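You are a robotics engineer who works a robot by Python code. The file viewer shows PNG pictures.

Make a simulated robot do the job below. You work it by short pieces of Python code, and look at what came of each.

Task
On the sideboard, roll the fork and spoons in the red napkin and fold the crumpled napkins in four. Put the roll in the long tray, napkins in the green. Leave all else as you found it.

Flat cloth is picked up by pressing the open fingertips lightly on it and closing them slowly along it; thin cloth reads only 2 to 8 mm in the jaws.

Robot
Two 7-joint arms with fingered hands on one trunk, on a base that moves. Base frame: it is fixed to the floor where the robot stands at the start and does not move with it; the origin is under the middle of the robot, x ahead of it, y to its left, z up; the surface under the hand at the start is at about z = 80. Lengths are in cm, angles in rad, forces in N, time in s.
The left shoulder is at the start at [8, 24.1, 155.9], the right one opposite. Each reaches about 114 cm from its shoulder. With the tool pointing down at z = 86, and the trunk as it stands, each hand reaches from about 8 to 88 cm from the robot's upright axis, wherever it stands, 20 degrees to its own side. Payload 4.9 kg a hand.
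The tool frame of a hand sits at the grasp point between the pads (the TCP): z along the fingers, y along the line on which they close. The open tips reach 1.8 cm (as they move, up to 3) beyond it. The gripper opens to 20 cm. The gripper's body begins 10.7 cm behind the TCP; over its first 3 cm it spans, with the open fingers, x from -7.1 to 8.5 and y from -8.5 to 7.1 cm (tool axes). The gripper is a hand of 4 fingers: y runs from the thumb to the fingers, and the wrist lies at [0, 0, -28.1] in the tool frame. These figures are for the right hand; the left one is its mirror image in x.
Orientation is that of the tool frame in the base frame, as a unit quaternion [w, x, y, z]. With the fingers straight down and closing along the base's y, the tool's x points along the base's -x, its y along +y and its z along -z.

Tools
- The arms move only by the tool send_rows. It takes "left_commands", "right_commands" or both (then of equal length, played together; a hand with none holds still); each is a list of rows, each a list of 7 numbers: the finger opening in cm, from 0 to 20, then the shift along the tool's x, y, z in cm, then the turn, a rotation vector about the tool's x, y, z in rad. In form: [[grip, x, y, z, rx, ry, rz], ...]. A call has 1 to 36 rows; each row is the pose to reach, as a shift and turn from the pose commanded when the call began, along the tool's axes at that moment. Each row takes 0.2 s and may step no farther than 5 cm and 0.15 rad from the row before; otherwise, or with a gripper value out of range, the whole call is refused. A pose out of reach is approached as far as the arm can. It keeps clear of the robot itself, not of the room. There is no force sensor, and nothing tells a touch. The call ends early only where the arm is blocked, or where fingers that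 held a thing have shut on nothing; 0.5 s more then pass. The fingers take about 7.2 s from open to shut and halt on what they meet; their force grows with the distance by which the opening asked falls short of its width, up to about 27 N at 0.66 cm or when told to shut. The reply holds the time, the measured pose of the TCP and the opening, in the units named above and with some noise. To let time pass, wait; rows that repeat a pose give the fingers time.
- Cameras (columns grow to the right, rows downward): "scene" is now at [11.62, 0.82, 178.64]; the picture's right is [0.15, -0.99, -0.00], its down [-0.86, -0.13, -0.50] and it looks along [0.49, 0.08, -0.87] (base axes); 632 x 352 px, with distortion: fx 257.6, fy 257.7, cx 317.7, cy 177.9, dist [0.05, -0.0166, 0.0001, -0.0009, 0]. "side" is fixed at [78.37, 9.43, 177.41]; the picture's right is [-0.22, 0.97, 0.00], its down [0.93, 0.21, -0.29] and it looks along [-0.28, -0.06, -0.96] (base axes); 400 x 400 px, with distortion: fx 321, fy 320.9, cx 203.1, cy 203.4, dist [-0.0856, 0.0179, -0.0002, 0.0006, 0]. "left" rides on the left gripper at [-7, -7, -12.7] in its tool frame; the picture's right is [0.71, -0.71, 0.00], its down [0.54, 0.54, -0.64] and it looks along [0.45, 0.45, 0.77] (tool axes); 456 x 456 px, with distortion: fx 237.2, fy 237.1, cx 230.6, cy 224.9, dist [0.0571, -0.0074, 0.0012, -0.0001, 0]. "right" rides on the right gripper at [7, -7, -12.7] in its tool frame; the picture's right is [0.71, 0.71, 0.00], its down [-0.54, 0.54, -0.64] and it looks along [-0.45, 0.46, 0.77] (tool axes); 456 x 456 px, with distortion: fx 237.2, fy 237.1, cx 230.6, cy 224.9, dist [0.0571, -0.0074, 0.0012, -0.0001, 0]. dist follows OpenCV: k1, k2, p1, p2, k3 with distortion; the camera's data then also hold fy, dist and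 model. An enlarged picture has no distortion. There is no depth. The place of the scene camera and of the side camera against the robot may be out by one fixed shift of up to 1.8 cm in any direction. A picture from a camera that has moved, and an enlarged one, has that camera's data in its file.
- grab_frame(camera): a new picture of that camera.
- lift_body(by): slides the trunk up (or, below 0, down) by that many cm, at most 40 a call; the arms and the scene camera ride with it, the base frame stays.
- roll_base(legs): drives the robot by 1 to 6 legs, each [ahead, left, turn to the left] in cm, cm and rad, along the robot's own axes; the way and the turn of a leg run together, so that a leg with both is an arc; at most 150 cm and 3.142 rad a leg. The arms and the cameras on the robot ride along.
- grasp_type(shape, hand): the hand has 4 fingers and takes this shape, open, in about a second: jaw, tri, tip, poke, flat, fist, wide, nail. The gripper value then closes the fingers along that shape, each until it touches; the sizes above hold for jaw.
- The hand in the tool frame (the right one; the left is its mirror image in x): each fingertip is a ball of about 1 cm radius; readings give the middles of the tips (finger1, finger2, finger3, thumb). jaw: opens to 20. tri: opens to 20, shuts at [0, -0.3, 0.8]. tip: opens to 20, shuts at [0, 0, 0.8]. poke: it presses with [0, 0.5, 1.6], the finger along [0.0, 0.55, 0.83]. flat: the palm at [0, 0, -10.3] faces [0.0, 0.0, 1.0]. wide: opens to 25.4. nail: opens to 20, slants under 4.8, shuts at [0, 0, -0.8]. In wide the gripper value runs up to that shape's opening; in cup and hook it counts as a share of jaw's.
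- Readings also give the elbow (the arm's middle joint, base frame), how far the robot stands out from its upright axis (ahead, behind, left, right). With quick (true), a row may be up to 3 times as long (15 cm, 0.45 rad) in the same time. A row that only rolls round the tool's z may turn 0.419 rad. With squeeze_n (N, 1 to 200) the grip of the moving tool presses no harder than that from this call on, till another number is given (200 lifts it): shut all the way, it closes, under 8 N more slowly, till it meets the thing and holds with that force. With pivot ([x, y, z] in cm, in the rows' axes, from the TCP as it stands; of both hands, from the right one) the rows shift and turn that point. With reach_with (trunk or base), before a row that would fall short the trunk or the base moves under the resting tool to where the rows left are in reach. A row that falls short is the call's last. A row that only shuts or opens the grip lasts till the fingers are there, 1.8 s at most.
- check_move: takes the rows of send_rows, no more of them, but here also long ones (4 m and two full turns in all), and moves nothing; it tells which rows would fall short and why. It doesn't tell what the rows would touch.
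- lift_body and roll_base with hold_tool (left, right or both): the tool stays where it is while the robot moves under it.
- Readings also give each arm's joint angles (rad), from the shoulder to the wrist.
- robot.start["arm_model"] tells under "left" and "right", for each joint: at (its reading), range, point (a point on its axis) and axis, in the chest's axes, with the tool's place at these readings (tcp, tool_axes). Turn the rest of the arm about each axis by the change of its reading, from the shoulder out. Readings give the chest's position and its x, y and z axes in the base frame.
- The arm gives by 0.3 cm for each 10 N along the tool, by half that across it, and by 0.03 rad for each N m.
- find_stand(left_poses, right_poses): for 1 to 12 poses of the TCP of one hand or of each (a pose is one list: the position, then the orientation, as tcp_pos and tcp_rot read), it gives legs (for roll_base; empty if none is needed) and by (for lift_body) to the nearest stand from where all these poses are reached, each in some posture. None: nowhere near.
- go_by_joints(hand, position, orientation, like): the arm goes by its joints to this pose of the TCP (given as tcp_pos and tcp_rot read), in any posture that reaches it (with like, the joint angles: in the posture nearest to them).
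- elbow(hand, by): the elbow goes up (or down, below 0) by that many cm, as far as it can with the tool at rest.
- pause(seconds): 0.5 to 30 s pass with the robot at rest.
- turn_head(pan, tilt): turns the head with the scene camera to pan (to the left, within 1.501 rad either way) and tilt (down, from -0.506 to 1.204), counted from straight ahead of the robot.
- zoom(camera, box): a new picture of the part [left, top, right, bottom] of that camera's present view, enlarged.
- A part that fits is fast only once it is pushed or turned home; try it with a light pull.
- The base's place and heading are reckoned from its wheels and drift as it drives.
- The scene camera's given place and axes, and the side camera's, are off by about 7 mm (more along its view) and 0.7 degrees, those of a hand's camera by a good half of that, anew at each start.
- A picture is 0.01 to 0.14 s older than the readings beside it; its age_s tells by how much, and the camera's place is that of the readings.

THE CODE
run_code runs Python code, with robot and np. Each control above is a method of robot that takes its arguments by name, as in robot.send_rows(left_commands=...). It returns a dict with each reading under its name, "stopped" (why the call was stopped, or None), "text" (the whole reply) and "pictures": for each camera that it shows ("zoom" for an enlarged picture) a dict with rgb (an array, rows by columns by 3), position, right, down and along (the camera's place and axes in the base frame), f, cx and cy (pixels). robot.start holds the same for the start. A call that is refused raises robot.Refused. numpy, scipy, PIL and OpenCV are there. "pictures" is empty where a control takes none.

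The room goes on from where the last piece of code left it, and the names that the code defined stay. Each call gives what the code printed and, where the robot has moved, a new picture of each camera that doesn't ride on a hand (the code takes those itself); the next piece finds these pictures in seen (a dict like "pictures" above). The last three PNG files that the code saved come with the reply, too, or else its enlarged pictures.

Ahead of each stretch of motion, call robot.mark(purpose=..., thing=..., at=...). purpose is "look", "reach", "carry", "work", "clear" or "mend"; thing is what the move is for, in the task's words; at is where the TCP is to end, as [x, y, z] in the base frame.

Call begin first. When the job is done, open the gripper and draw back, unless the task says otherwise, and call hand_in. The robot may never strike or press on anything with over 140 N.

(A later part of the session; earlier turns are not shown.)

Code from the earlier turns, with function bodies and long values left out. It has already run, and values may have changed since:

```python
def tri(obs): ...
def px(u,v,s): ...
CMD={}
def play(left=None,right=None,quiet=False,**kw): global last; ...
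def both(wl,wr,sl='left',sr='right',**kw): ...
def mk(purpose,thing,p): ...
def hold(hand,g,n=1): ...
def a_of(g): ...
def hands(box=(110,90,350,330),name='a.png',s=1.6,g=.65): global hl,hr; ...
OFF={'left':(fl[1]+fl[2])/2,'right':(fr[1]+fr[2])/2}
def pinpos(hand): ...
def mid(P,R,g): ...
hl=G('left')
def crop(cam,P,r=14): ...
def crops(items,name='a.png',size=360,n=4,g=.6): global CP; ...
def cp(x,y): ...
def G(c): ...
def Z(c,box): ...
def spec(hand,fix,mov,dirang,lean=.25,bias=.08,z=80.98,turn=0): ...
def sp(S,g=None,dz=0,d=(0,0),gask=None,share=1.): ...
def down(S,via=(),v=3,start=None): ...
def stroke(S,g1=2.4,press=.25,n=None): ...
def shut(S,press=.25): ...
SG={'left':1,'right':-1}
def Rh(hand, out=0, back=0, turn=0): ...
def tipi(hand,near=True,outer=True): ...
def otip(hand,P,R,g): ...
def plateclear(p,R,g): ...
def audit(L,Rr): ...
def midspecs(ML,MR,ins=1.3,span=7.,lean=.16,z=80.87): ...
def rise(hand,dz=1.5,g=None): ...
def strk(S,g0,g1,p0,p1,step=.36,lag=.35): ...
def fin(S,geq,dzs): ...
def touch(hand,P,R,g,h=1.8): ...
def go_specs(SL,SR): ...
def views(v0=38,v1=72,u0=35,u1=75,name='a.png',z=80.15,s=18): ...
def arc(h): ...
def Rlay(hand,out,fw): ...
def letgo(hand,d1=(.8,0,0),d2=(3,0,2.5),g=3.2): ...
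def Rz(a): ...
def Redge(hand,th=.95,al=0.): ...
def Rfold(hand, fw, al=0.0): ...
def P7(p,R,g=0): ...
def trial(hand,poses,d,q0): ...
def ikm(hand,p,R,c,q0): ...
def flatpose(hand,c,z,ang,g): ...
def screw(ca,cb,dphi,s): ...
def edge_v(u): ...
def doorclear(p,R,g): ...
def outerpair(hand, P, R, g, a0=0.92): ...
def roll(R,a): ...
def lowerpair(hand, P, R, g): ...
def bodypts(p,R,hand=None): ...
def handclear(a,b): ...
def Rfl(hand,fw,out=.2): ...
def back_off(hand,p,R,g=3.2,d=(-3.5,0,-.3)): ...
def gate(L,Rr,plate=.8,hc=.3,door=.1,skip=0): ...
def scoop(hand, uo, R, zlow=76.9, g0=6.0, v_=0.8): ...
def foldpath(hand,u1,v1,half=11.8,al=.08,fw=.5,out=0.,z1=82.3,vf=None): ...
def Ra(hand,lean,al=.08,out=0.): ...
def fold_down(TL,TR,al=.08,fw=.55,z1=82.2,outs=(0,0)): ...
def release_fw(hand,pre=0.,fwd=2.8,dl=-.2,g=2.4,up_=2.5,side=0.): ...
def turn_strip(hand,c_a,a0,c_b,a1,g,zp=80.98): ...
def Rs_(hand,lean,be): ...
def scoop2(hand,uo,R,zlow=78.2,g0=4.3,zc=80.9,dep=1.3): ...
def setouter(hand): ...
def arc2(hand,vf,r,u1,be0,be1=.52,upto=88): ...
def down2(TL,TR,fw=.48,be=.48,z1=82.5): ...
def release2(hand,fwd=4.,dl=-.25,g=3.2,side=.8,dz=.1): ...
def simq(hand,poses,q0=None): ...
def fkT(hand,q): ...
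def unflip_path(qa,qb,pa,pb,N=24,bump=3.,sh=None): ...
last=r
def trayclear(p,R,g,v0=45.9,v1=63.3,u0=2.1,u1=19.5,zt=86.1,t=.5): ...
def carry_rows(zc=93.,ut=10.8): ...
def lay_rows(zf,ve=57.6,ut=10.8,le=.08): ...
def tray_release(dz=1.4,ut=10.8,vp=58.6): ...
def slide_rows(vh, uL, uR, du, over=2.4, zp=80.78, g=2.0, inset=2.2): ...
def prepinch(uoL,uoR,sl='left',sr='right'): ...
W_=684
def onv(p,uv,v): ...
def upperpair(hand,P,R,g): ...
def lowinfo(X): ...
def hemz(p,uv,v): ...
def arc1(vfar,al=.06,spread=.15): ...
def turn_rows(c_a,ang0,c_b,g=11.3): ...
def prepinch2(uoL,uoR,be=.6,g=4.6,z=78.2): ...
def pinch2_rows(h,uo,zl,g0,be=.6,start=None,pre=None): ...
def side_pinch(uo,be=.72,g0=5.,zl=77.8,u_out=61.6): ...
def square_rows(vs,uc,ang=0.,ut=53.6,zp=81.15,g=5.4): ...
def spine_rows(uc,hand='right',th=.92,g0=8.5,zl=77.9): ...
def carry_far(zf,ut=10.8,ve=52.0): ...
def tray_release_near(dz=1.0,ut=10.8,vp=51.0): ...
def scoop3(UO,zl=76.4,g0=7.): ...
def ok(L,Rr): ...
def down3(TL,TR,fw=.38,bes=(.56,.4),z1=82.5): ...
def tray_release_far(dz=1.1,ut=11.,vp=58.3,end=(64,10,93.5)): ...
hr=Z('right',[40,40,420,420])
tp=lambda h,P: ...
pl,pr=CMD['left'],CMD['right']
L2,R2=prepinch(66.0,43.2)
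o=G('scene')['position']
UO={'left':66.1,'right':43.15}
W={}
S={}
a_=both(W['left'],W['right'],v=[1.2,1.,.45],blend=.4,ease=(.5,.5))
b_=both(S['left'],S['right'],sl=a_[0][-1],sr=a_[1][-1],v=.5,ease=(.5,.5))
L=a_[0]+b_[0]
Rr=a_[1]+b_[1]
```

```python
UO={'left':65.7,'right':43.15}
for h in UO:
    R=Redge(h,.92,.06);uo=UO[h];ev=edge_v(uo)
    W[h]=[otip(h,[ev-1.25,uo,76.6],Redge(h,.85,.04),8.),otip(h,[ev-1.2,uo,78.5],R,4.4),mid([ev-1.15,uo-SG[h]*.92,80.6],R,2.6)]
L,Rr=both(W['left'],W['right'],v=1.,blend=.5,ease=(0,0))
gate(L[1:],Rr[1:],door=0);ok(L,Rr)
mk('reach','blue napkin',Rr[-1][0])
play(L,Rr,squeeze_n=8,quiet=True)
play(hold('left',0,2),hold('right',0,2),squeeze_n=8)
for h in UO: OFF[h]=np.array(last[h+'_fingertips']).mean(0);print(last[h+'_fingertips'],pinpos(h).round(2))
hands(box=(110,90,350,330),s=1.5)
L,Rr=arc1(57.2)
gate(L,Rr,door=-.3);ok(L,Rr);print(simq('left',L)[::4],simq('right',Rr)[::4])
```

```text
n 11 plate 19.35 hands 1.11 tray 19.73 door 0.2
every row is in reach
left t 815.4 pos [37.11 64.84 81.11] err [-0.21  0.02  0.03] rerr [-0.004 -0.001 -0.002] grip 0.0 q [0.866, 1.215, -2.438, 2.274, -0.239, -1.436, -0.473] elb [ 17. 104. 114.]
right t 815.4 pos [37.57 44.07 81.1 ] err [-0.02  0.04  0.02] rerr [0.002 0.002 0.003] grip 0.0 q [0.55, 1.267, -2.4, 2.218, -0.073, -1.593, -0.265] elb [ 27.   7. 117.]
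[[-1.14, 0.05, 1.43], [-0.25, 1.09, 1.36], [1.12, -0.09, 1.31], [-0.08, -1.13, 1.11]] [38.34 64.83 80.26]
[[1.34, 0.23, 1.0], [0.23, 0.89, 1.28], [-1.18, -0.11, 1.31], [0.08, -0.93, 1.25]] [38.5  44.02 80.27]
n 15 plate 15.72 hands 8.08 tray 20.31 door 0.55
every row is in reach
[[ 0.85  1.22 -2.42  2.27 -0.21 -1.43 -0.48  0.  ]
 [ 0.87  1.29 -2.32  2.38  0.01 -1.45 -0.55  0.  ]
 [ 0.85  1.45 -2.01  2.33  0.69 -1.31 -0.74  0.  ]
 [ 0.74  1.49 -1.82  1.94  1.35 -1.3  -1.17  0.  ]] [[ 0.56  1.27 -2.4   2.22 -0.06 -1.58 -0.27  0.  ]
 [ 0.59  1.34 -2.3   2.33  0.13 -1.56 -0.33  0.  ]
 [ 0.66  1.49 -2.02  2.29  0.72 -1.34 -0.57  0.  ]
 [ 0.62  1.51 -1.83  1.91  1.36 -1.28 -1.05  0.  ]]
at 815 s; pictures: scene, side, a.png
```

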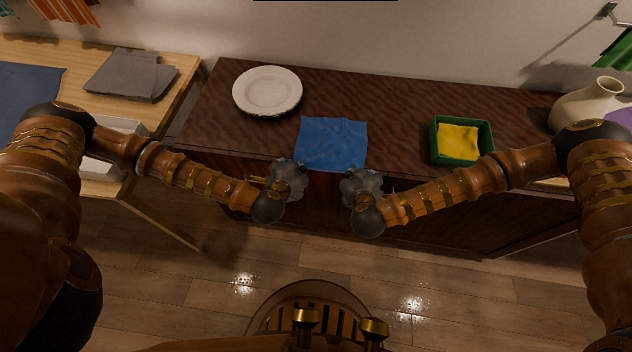

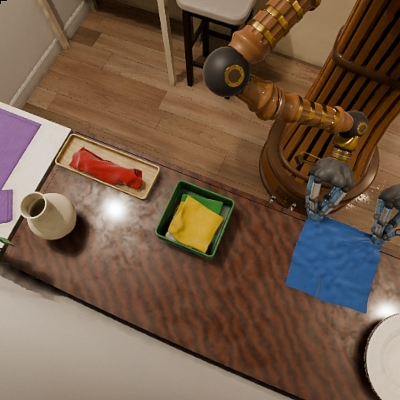

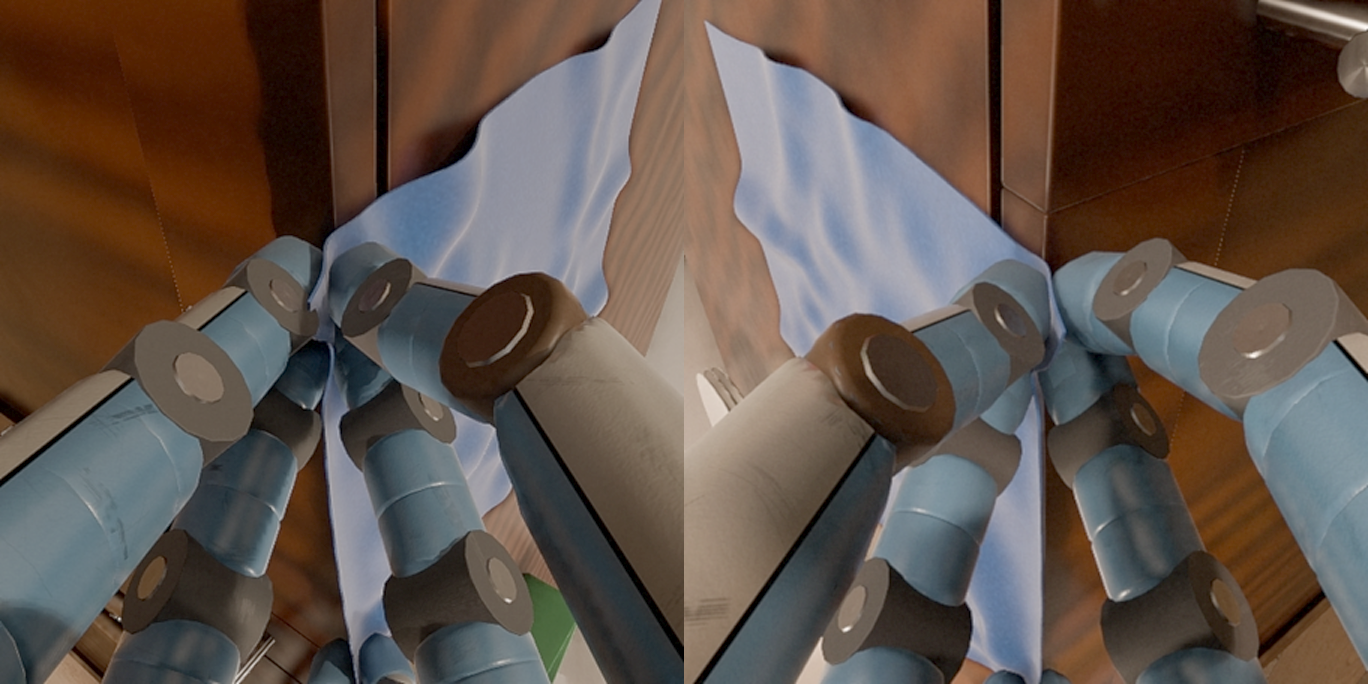

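```python
mk('work','blue napkin',[56,43.6,83.2])
play(L,Rr,squeeze_n=8)
views(34,66,35,73,s=19)
hands(box=(110,90,350,330),s=1.3,name='b.png')
```

```text
left t 818.9 pos [45.38 65.   91.78] err [-0.09  0.03 -0.02] rerr [-0.006 -0.005  0.001] grip 0.0 q [0.71, 1.548, -1.841, 1.861, 1.503, -1.274, -1.248] elb [ 25. 101. 131.]
right t 818.9 pos [45.53 43.97 91.7 ] err [ 0.01  0.08 -0.01] rerr [-0.001 -0.002  0.004] grip 0.0 q [0.585, 1.539, -1.834, 1.822, 1.499, -1.283, -1.134] elb [ 30.   6. 130.]
at 819 s; pictures: scene, side, a.png, b.png
```

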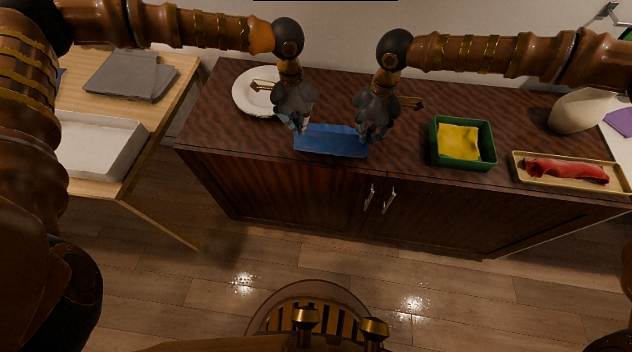

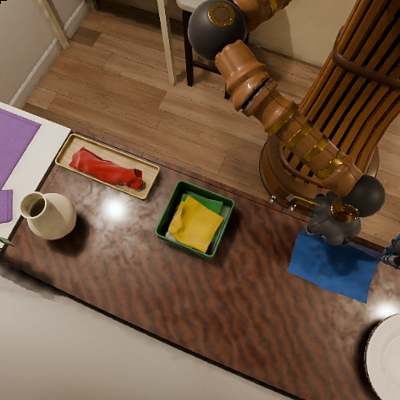

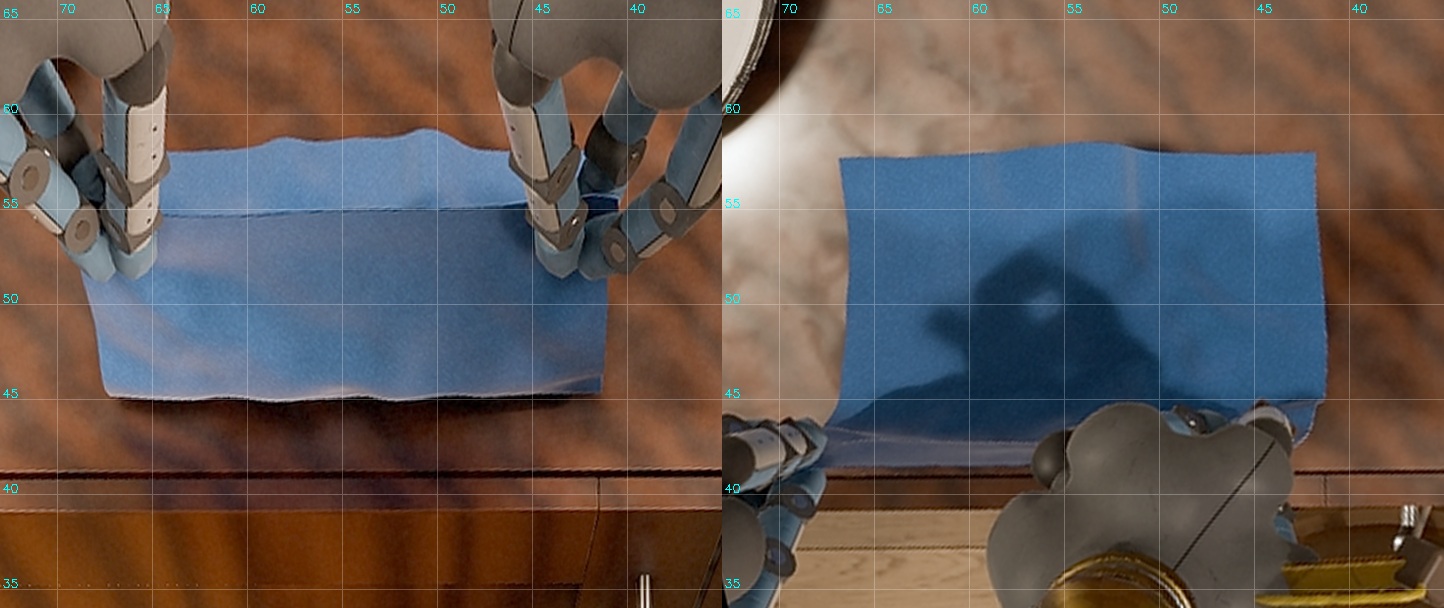

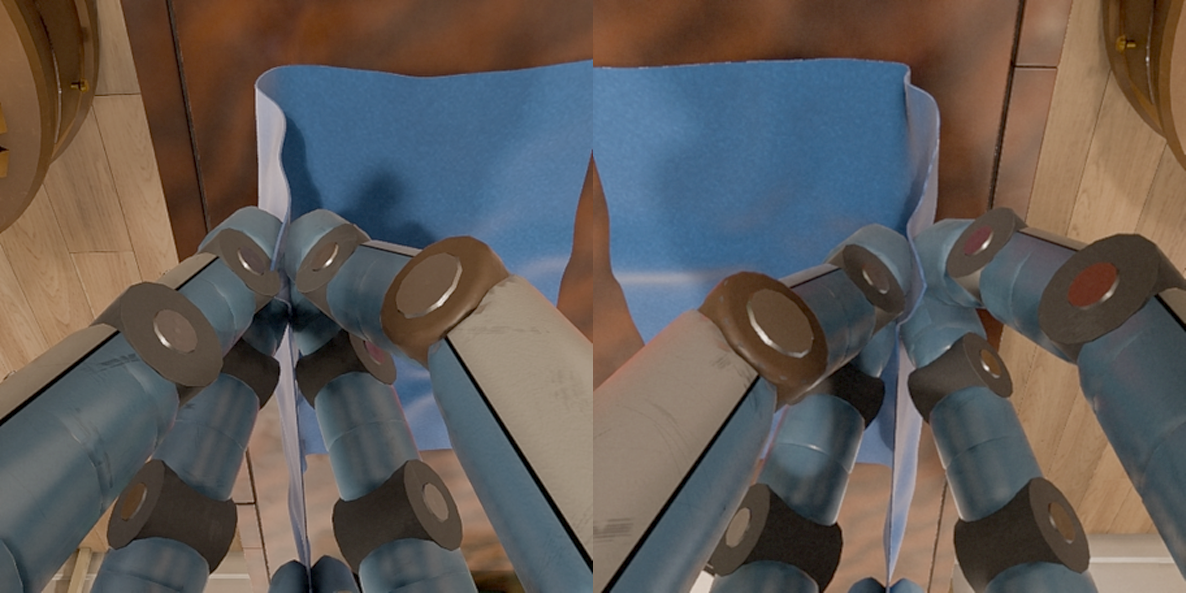

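```python
L,Rr=fold_down((55.85,64.7),(55.7,43.75),al=.06,fw=.43)
gate(L,Rr);ok(L,Rr)
play(L,Rr,squeeze_n=8)
L,Rr=release_fw('left'),release_fw('right')
gate(L,Rr);ok(L,Rr)
mk('clear','blue napkin',Rr[-1][0])
play(L,Rr)
views(38,66,35,73,s=19)
```

```text
n 12 plate 3.01 hands 8.21 tray 17.77 door 9
every row is in reach
left t 822.2 pos [56.41 64.66 83.35] err [-0.03 -0.02 -0.02] rerr [-0.004 -0.001  0.003] grip 0.0 q [0.278, 1.354, -1.813, 0.822, 1.836, -1.588, -1.871] elb [ 32.  83. 122.]
right t 822.2 pos [56.42 43.69 83.24] err [ 0.13 -0.07 -0.02] rerr [-0.     0.001 -0.   ] grip 0.0 q [0.197, 1.333, -1.763, 0.782, 1.822, -1.59, -1.791] elb [ 33.  23. 122.]
n 11 plate 1.86 hands 8.21 tray 17.33 door 9
every row is in reach
left t 825.6 pos [59.63 64.69 86.05] err [-0.06  0.01  0.09] rerr [-0.001 -0.004 -0.003] grip 2.46 q [0.368, 1.419, -1.808, 1.033, 1.733, -1.438, -1.763] elb [ 32.  87. 125.]
right t 825.6 pos [59.6  43.72 85.85] err [ 0.03 -0.04 -0.01] rerr [-0.    -0.001  0.001] grip 2.42 q [0.29, 1.408, -1.796, 1.0, 1.745, -1.429, -1.676] elb [ 33.  18. 125.]
at 826 s; pictures: scene, side, a.png
```

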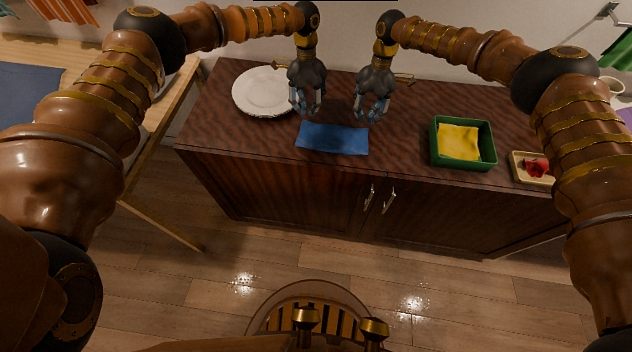

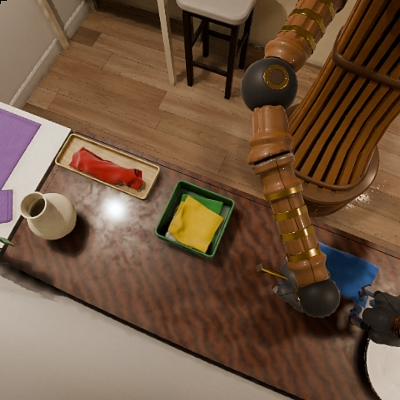

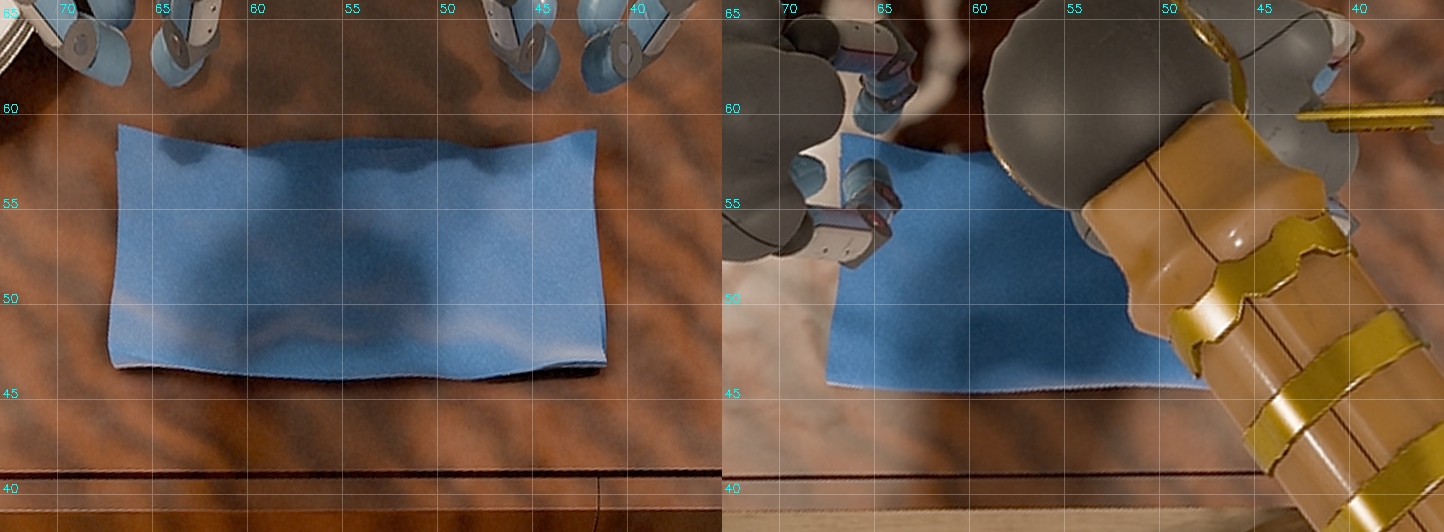

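```python
L,d_,t_=turn_rows((52.2,54.3),0.0,(49.95,53.6))
gate(L,d_+t_);ok(L,d_+t_)
mk('reach','blue napkin',d_[-1][0])
play(L,d_,quiet=True)
mk('work','blue napkin',t_[-1][0])
play(None,t_)
views(32,68,38,70,s=20)
L,Rr=prepinch2(62.0,49.6,z=78.,g=5.)
print(simq('right',Rr)[::3],simq('left',Rr and L)[::3])
```

```text
n 39 plate 3.65 hands 8.16 tray 17.77 door 9
every row is in reach
right t 835.1 pos [50.   53.72 82.05] err [0.05 0.12 0.27] rerr [ 0.006  0.005 -0.001] grip 11.27 q [0.272, 1.466, -1.965, 1.47, 1.506, -1.162, -1.112] elb [ 34.  19. 127.]
[[ 0.27  1.47 -1.97  1.46  1.51 -1.16 -1.12  0.  ]
 [ 0.38  1.51 -1.97  1.69  1.35 -1.07 -0.98  0.  ]
 [ 0.56  1.49 -2.    1.99  0.98 -0.98 -0.75  0.  ]
 [ 0.73  1.38 -2.05  2.21  0.56 -0.98 -0.62  0.  ]
 [ 0.95  1.17 -2.27  2.29 -0.05 -0.89 -0.62  0.  ]
 [ 1.06  1.04 -2.39  2.2  -0.37 -0.78 -0.61  0.  ]] [[ 1.24  1.38 -1.93  2.12  1.18 -0.78 -1.5   0.  ]
 [ 1.33  1.29 -1.99  2.21  0.97 -0.74 -1.47  0.  ]
 [ 1.45  1.17 -2.1   2.28  0.74 -0.69 -1.49  0.  ]
 [ 1.57  1.04 -2.23  2.3   0.51 -0.61 -1.54  0.  ]
 [ 1.66  0.92 -2.36  2.26  0.32 -0.53 -1.59  0.  ]
 [ 1.67  0.86 -2.39  2.21  0.27 -0.51 -1.61  0.  ]]
at 835 s; pictures: scene, side, a.png
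```

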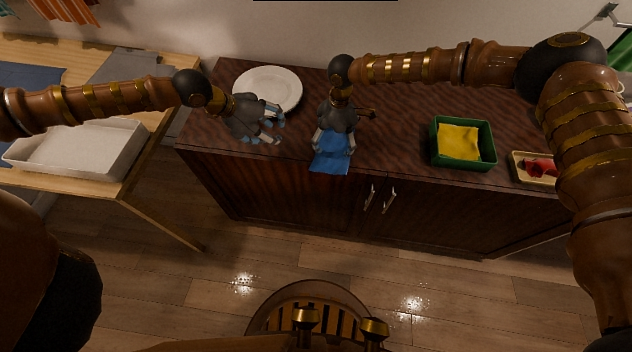

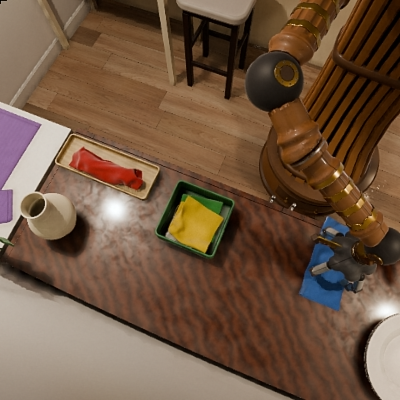

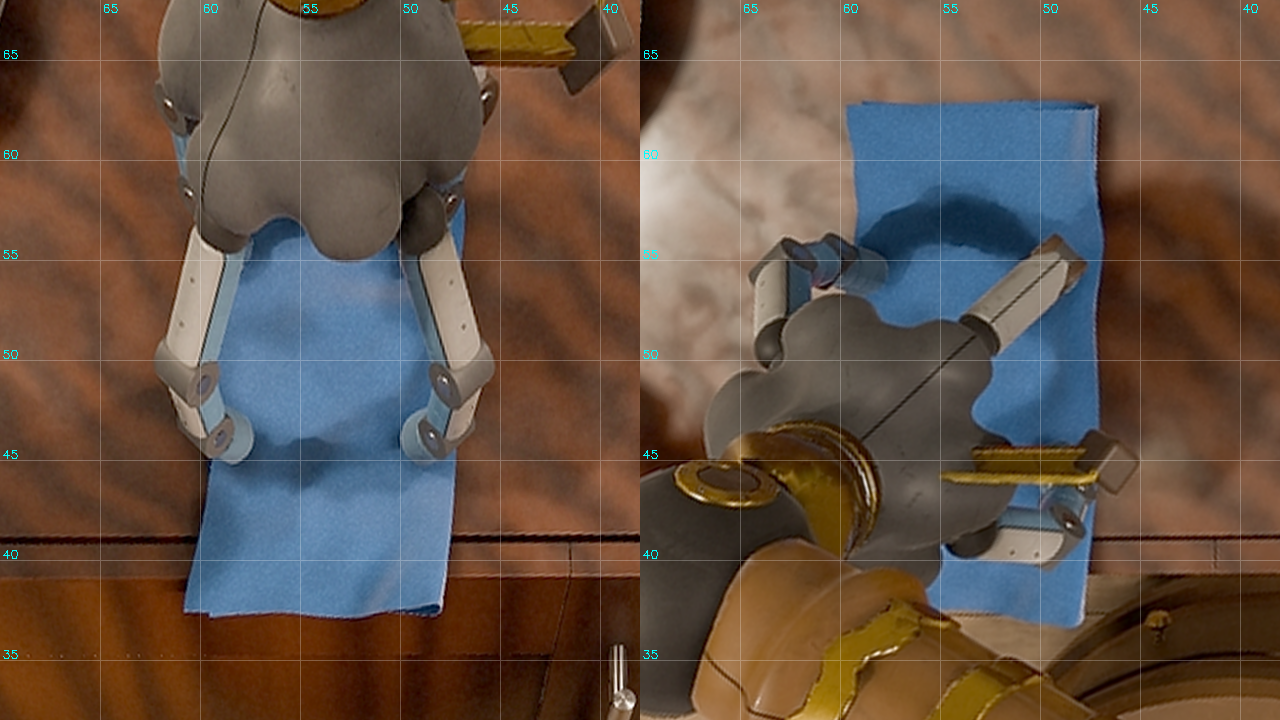

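```python
gate(L,Rr,door=-1);gate(L[4:],Rr[4:]);ok(L,Rr)
mk('reach','blue napkin',[37.4,50,81.2])
play(L,Rr)
hands(box=(110,90,350,330),s=1.5)
crops([('scene',[37.5,60,79.5],9),('side',[37.5,60,79.5],15),('scene',[37.5,48,80],9),('side',[37.5,48,80],15)],name='b.png')
```

```text
n 17 plate 12.32 hands 1.73 tray 23.33 door 1.36
n 13 plate 15.86 hands 1.73 tray 23.33 door 1.36
every row is in reach
left t 839.7 pos [34.49 61.01 81.16] err [-0.04  0.   -0.06] rerr [-0.005 -0.005 -0.003] grip 4.88 q [1.655, 0.887, -2.398, 2.21, 0.216, -0.478, -1.543] elb [-11. 107. 102.]
right t 839.7 pos [34.58 51.21 81.17] err [ 0.05  0.01 -0.05] rerr [-0.001  0.    -0.001] grip 4.99 q [1.016, 1.068, -2.402, 2.199, -0.401, -0.813, -0.545] elb [ 13.  -4. 109.]
at 840 s; pictures: scene, side, a.png, b.png
```

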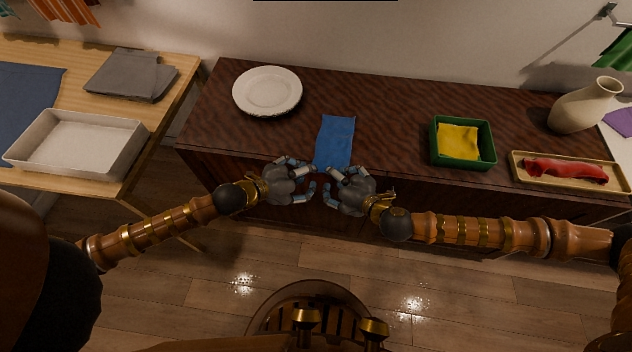

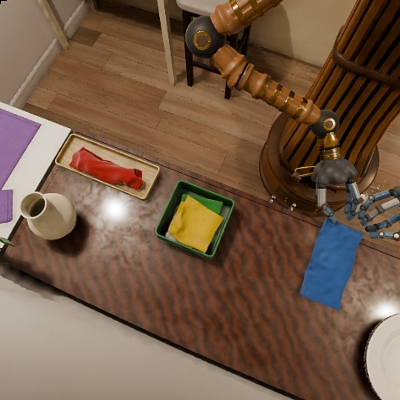

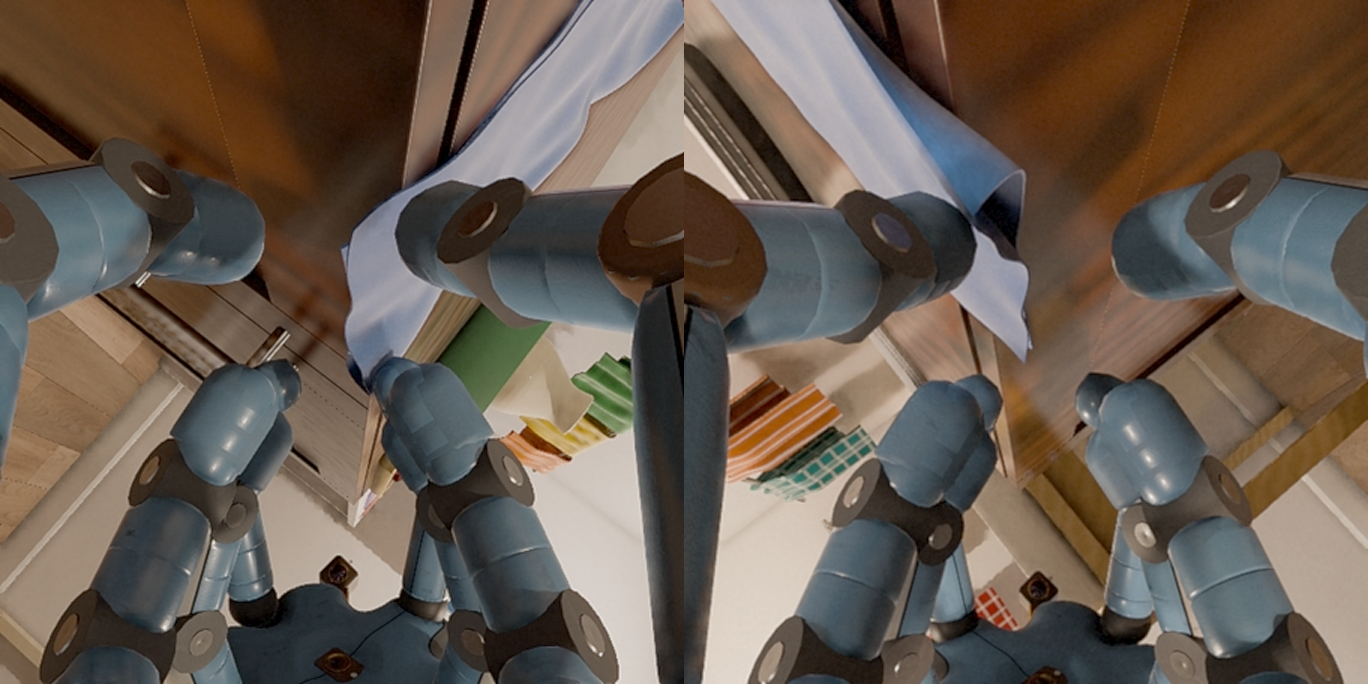

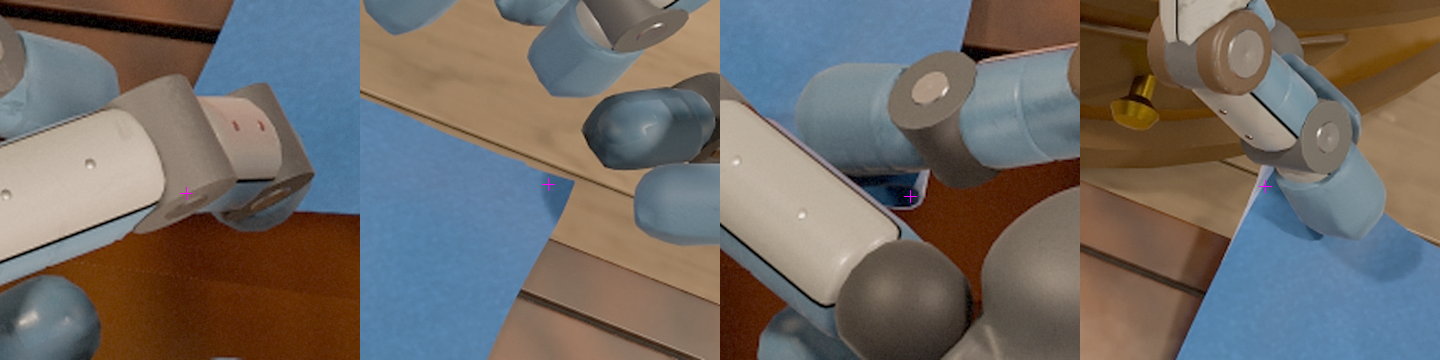

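```python
print('L top corner',tri([(hl,px(357,226,1.5)),(hr,px(1025-W_,360,1.5)),cp(573,181)]))
print('L bottom corner',tri([(hl,px(342,249,1.5)),(hr,px(1032-W_,346,1.5))]))
print('R fold lower',tri([(hr,px(1023-W_,172,1.5)),cp(920,205)]))
a_,b_=pinch2_rows('right',49.5,78.2,5.6)
a_=[(p+[.05,0,0],R,g) for p,R,g in a_];b_=[(p+[.05,0,0],R,g) for p,R,g in b_]
gate([],a_+b_);ok([],a_+b_)
play(None,a_+b_,squeeze_n=8,quiet=True)
play(None,hold('right',0,2),squeeze_n=8)
print(last['right_fingertips'],setouter('right'))
hands(box=(110,90,350,330),s=1.5)
crops([('scene',[37.5,58,79],11),('side',[37.5,58,79],18)],name='b.png',size=500,n=2)
```

```text
L top corner (array([37.27, 60.64, 79.53]), [0.13, 0.1, 0.11])
L bottom corner (array([37.17, 59.41, 79.24]), [0.13, 0.13])
R fold lower (array([37.19, 47.81, 79.86]), [0.17, 0.17])
n 12 plate 23.08 hands 1.63 tray 22.38 door 0.3
every row is in reach
right t 843.9 pos [37.44 49.83 81.18] err [ 0.06  0.02 -0.  ] rerr [-0.001  0.    -0.001] grip 1.87 q [1.012, 1.103, -2.363, 2.159, -0.37, -0.749, -0.531] elb [ 13.  -4. 110.]
[[1.36, 0.07, 0.49], [-0.08, 1.01, 0.37], [-1.21, -0.16, 0.34], [-0.06, -1.31, 0.54]] [38.1  49.36 80.59]
at 844 s; pictures: scene, side, a.png, b.png
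```

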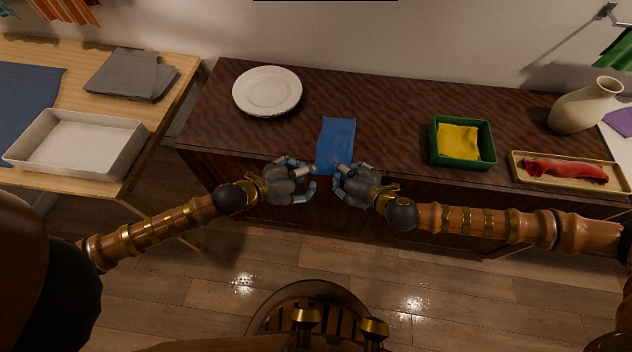

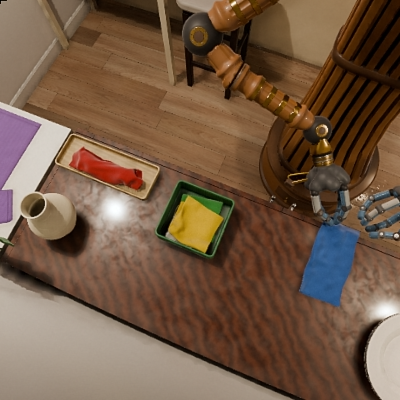

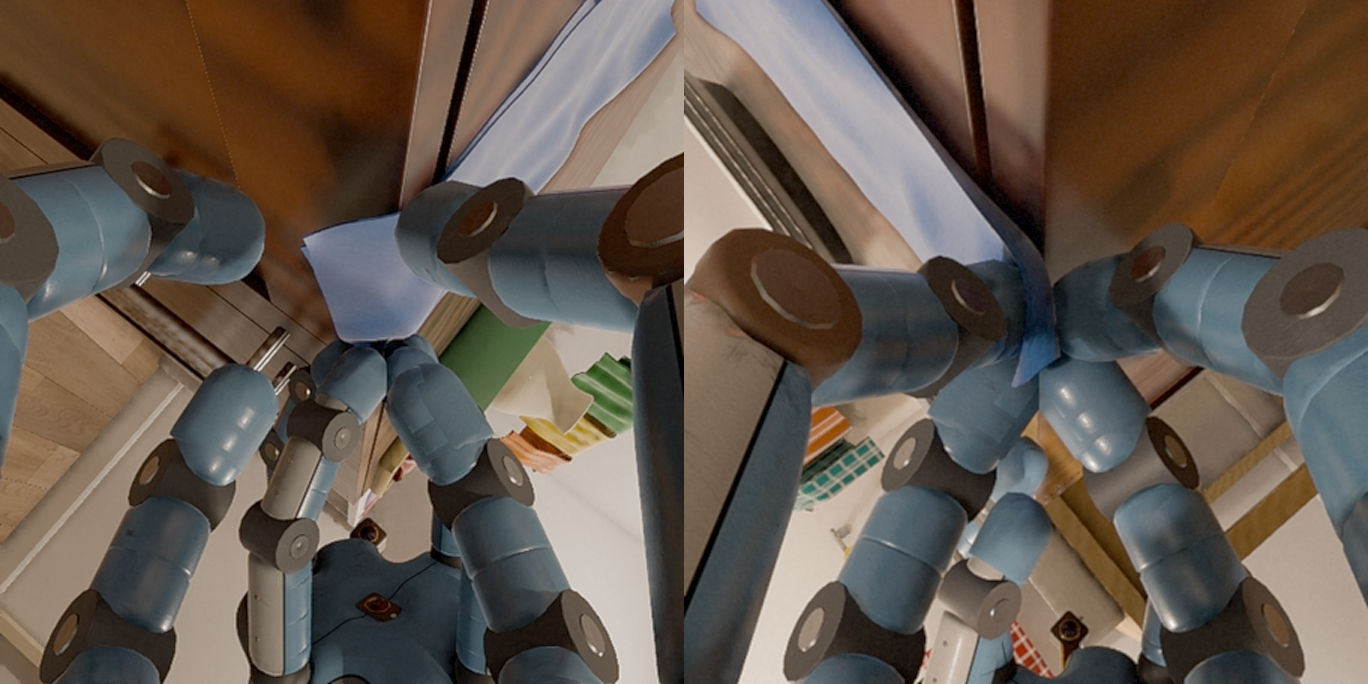

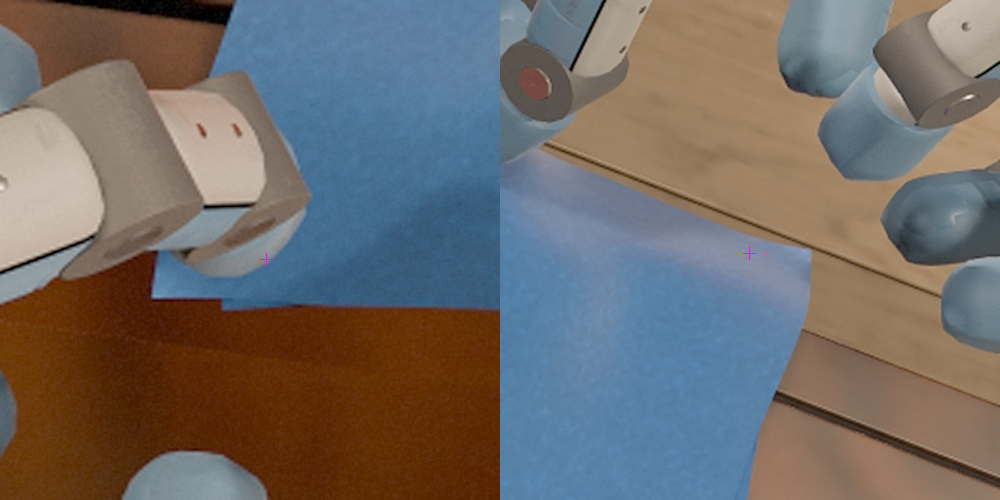

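```python
print(tri([(hl,px(303,239,1.5)),cp(152,297),cp(811,250)]),tri([(hl,px(301,250,1.5)),cp(222,310)]))
Rc=(CMD['right'][0],CMD['right'][1],.8)
aL,bL=side_pinch(57.15,u_out=61.3,zl=77.75,g0=5.05)
aL=[(p+[.05,0,0],R,g) for p,R,g in aL]
print([handclear(x,Rc) for x in aL+bL],min(doorclear(*x) for x in aL+bL));ok(aL+bL,[])
```

```text
(array([36.69, 59.6 , 78.34]), [0.17, 0.23, 0.1]) (array([36.83, 58.56, 78.08]), [0.19, 0.19])
[4.53, 4.4, 4.33, 3.62, 2.75, 1.95, 1.15, 0.54, 0.11, 0.33, 0.57, 0.99, 1.51] 0.22
every row is in reach
at 844 s; pictures: scene, side
```

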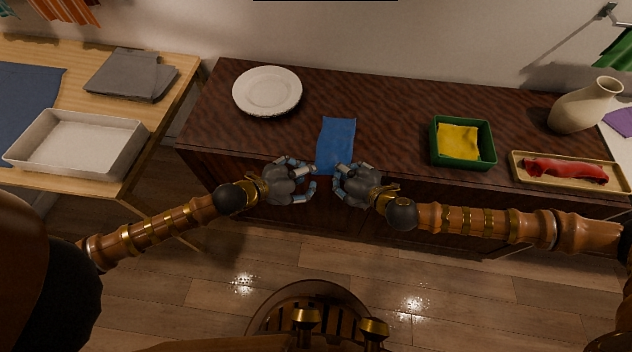

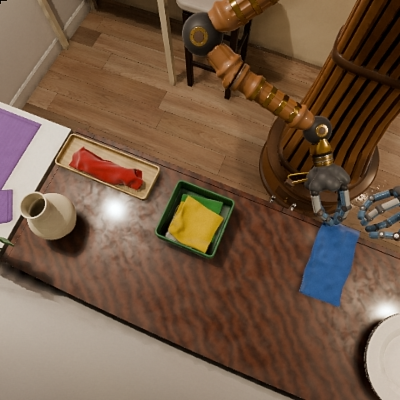

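```python
aL,bL=side_pinch(57.25,u_out=61.3,zl=77.75,g0=5.05)
aL=[(p+[.05,0,0],R,g) for p,R,g in aL]
mk('reach','blue napkin',bL[-1][0])
play(aL+bL,None,squeeze_n=8,quiet=True)
play(hold('left',0,2),None,squeeze_n=8)
print(last['left_fingertips'],setouter('left'))
hands(box=(110,90,350,330),s=1.5)
views(32,68,38,70,s=18,name='b.png')
L,Rr=both(arc2('left',48.3,9,57.95,.72,.63),arc2('right',48.3,9,49.0,.43,.34),v=1.4,w=.11,blend=2,ease=(1,1))
gate([(p,R,.8) for p,R,g in L],[(p,R,.8) for p,R,g in Rr],door=-.1);ok(L,Rr);print(simq('left',L)[:,5],simq('right',Rr)[:,5])
```

```text
left t 849.0 pos [37.16 57.05 81.2 ] err [-0.05 -0.03 -0.  ] rerr [ 0.001 -0.003 -0.001] grip 0.0 q [1.468, 0.899, -2.304, 2.114, 0.325, -0.375, -1.539] elb [ -5. 107. 103.]
[[-1.5, 0.01, 1.24], [0.03, 1.0, 1.29], [0.92, 0.01, 1.25], [-0.01, -1.1, 1.2]] [38.32 56.97 80.14]
n 14 plate 13.89 hands 1.46 tray 22.44 door 0.24
every row is in reach
[-0.4  -0.44 -0.5  -0.55 -0.58 -0.61 -0.63 -0.66 -0.71 -0.78 -0.85 -0.92
 -0.97 -0.99] [-0.75 -0.81 -0.88 -0.93 -0.95 -0.89 -0.83 -0.77 -0.74 -0.75 -0.8  -0.88
 -0.94 -0.95]
at 849 s; pictures: scene, side, a.png, b.png
```

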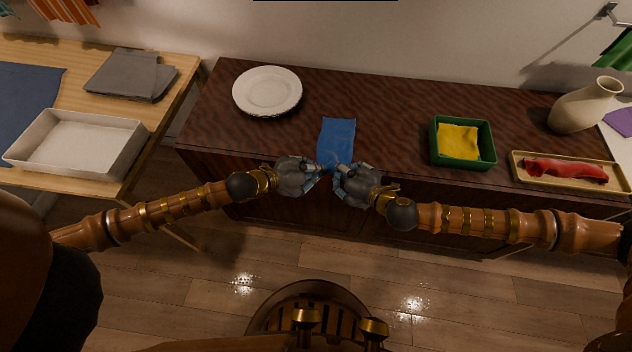

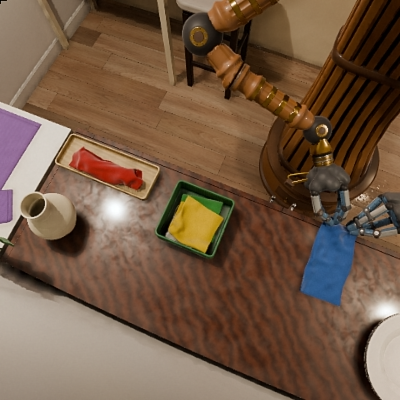

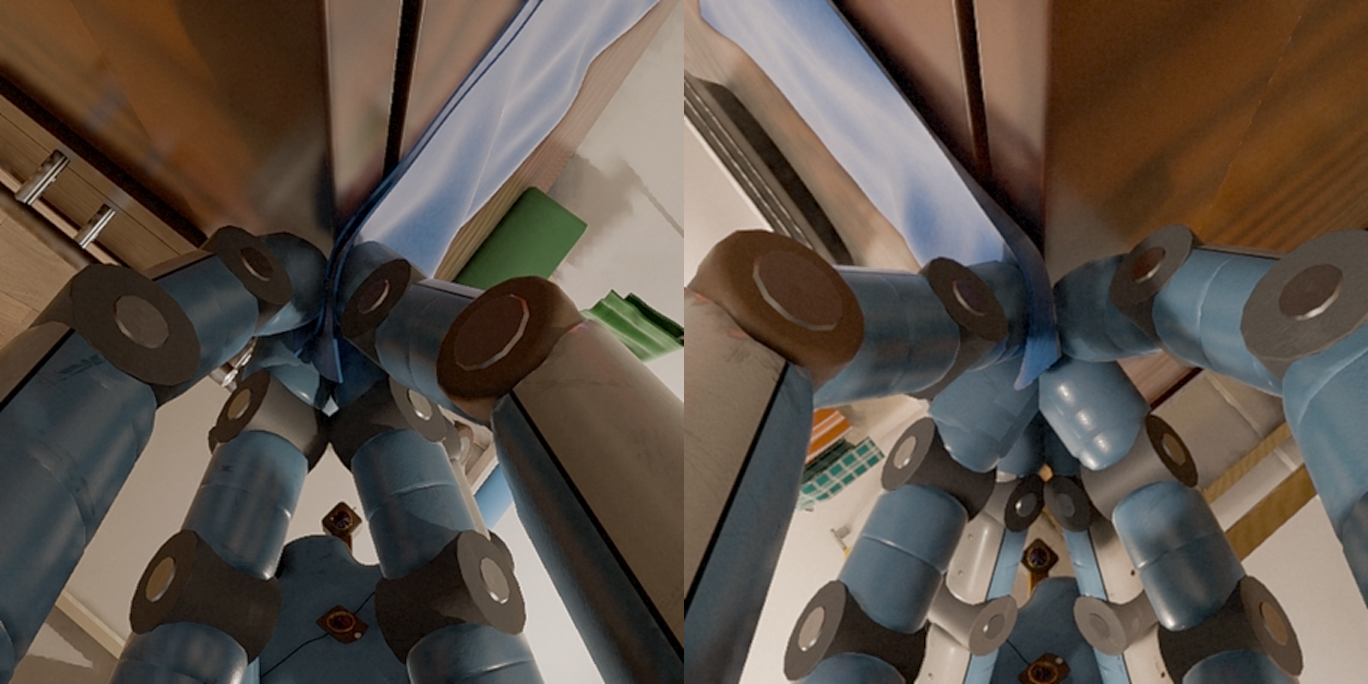

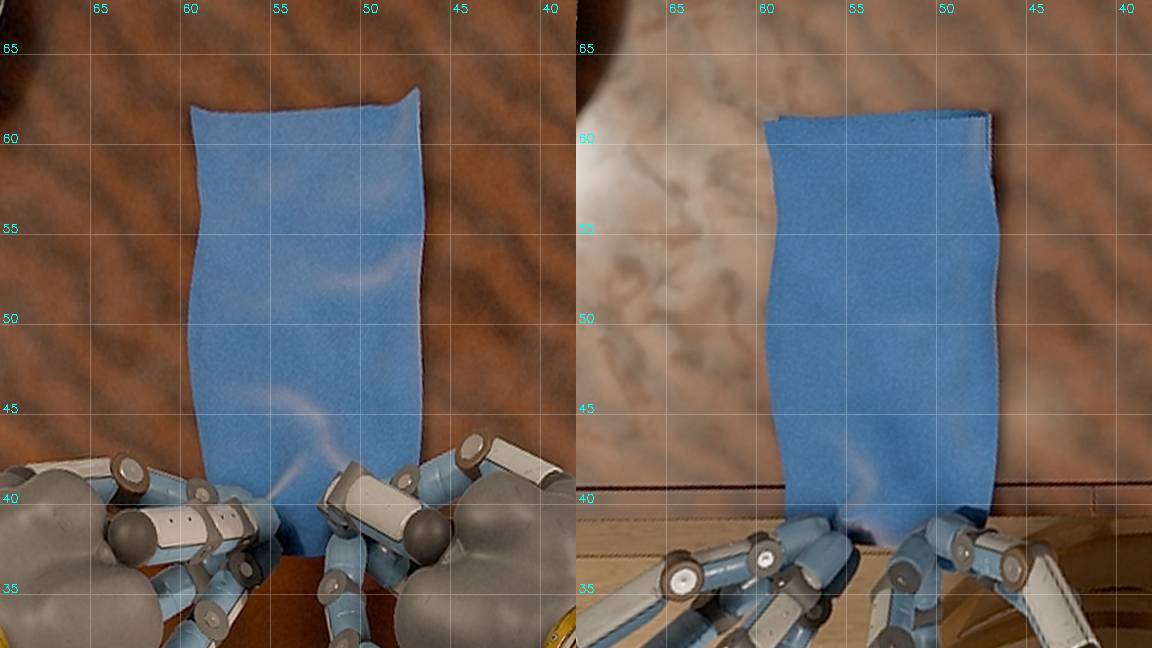

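```python
L,Rr=both(arc2('left',48.3,9,57.6,.72,.63),arc2('right',48.3,9,48.95,.45,.35),v=1.4,w=.11,blend=2,ease=(1,1))
gate([(p,R,.8) for p,R,g in L],[(p,R,.8) for p,R,g in Rr],door=-.1);ok(L,Rr)
mk('work','blue napkin',[59.4,49.4,83.2])
play(L,Rr,squeeze_n=8)
views(36,68,38,70,s=20)
hands(box=(110,90,350,330),s=1.3,name='b.png')
```

```text
n 14 plate 14.12 hands 1.31 tray 22.43 door 0.25
every row is in reach
left t 852.3 pos [48.76 57.49 90.88] err [-0.08 -0.09  0.07] rerr [-0.007 -0.005 -0.003] grip 0.0 q [0.81, 1.361, -1.801, 1.698, 1.834, -0.927, -1.641] elb [ 22. 104. 123.]
right t 852.3 pos [48.74 49.85 90.18] err [0.07 0.23 0.1 ] rerr [0.003 0.004 0.002] grip 1.76 q [0.532, 1.639, -2.005, 1.691, 1.834, -0.84, -1.33] elb [ 31.   8. 134.]
at 852 s; pictures: scene, side, a.png, b.png
```

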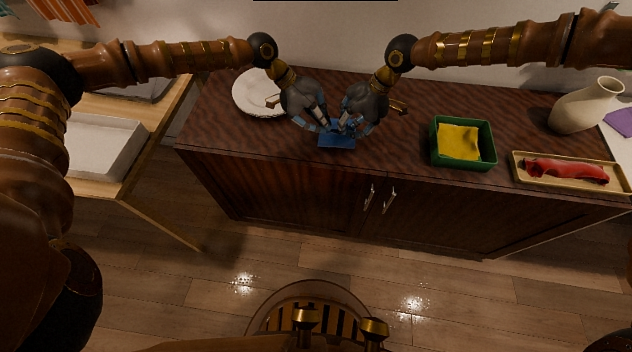

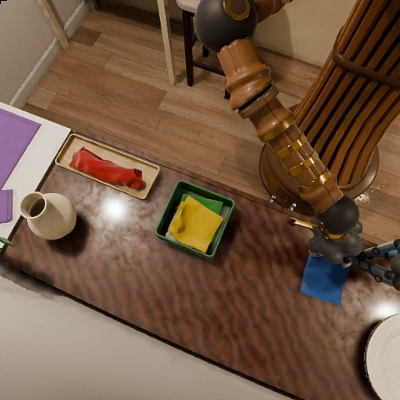

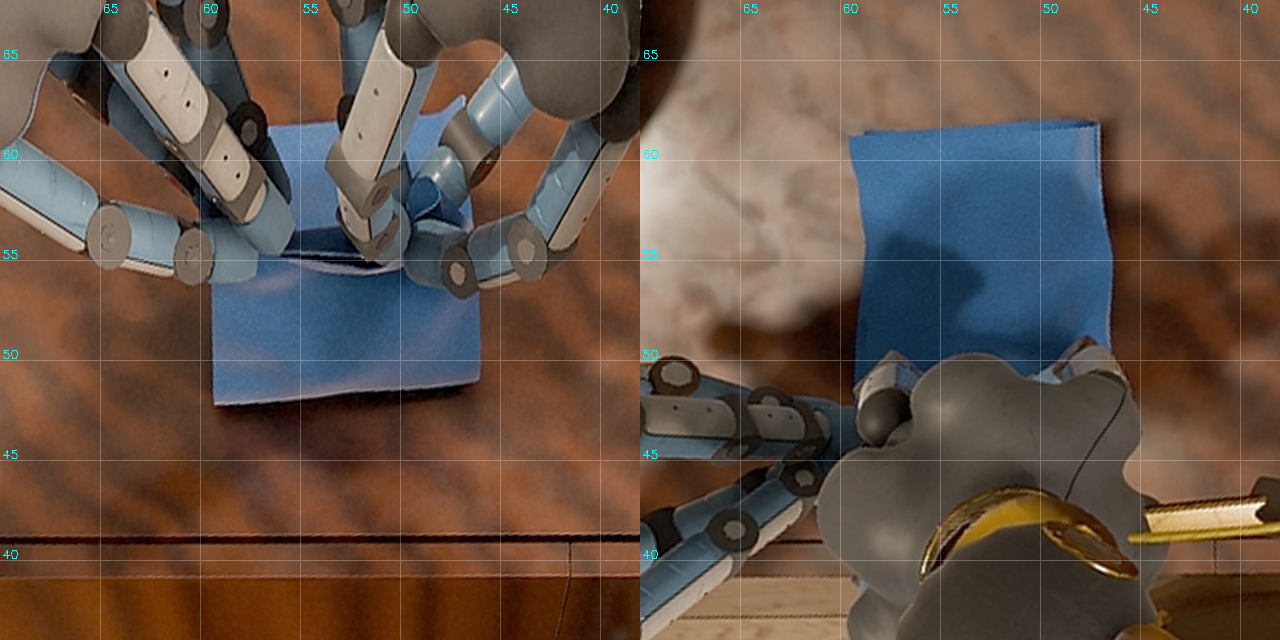

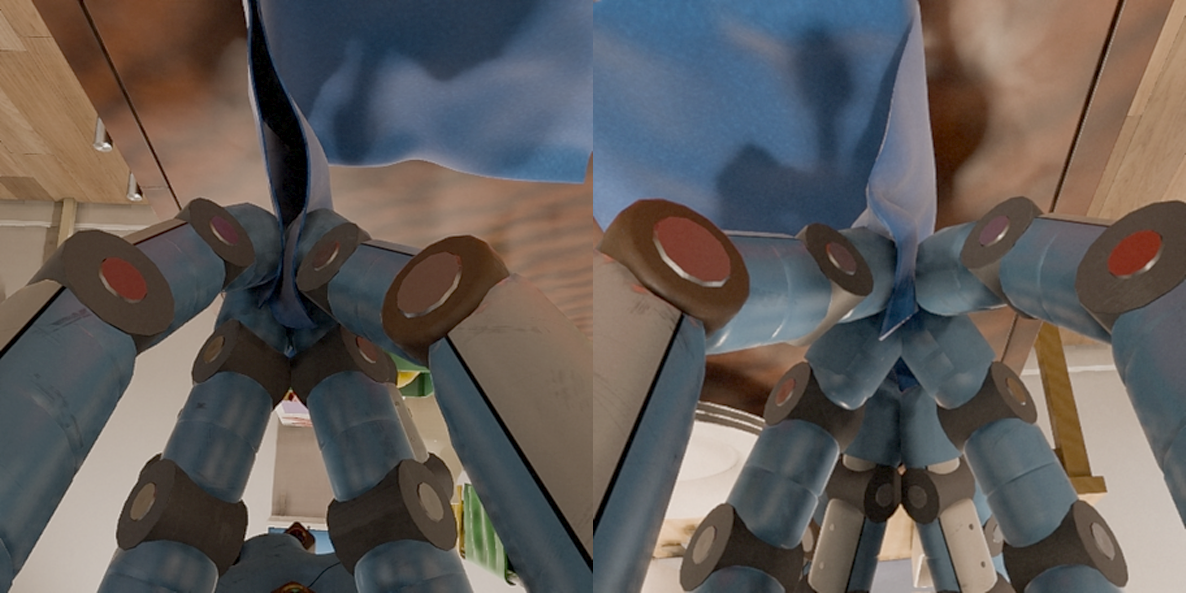

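```python
L,Rr=down3((58.3,57.3),(59.35,48.65),bes=(.57,.41))
gate([(p,R,.8) for p,R,g in L],[(p,R,.8) for p,R,g in Rr]);ok(L,Rr);print(simq('left',L)[-1],simq('right',Rr)[-1])
play(L,Rr,squeeze_n=8)
views(40,68,38,70,s=20)
hands(box=(110,40,350,330),s=1.2,name='b.png')
L,Rr=release2('left',dz=0.,g=3.,fwd=3.7),release2('right',dz=.4,g=3.,fwd=3.3)
audit(L,Rr);ok(L,Rr)
```

```text
n 12 plate 5.72 hands 1.31 tray 21.06 door 9
every row is in reach
[ 0.38  1.26 -1.7   0.83  2.11 -1.32 -1.89  0.  ] [ 0.13  1.32 -1.84  0.56  2.19 -1.43 -2.03  0.  ]
left t 855.2 pos [59.   57.15 83.9 ] err [-0.01 -0.09  0.04] rerr [-0.005 -0.004 -0.005] grip 0.0 q [0.408, 1.264, -1.705, 0.881, 2.114, -1.306, -1.88] elb [ 30.  88. 119.]
right t 855.2 pos [59.77 49.41 83.22] err [ 0.14  0.12 -0.04] rerr [ 0.005  0.005 -0.   ] grip 1.76 q [0.157, 1.328, -1.826, 0.609, 2.173, -1.422, -2.0] elb [ 33.  24. 121.]
n 13 plate 4.48 hands 0.56 green tray L/R 33.66 19.9 lowest 80.58 80.44
every row is in reach
at 855 s; pictures: scene, side, a.png, b.png
```

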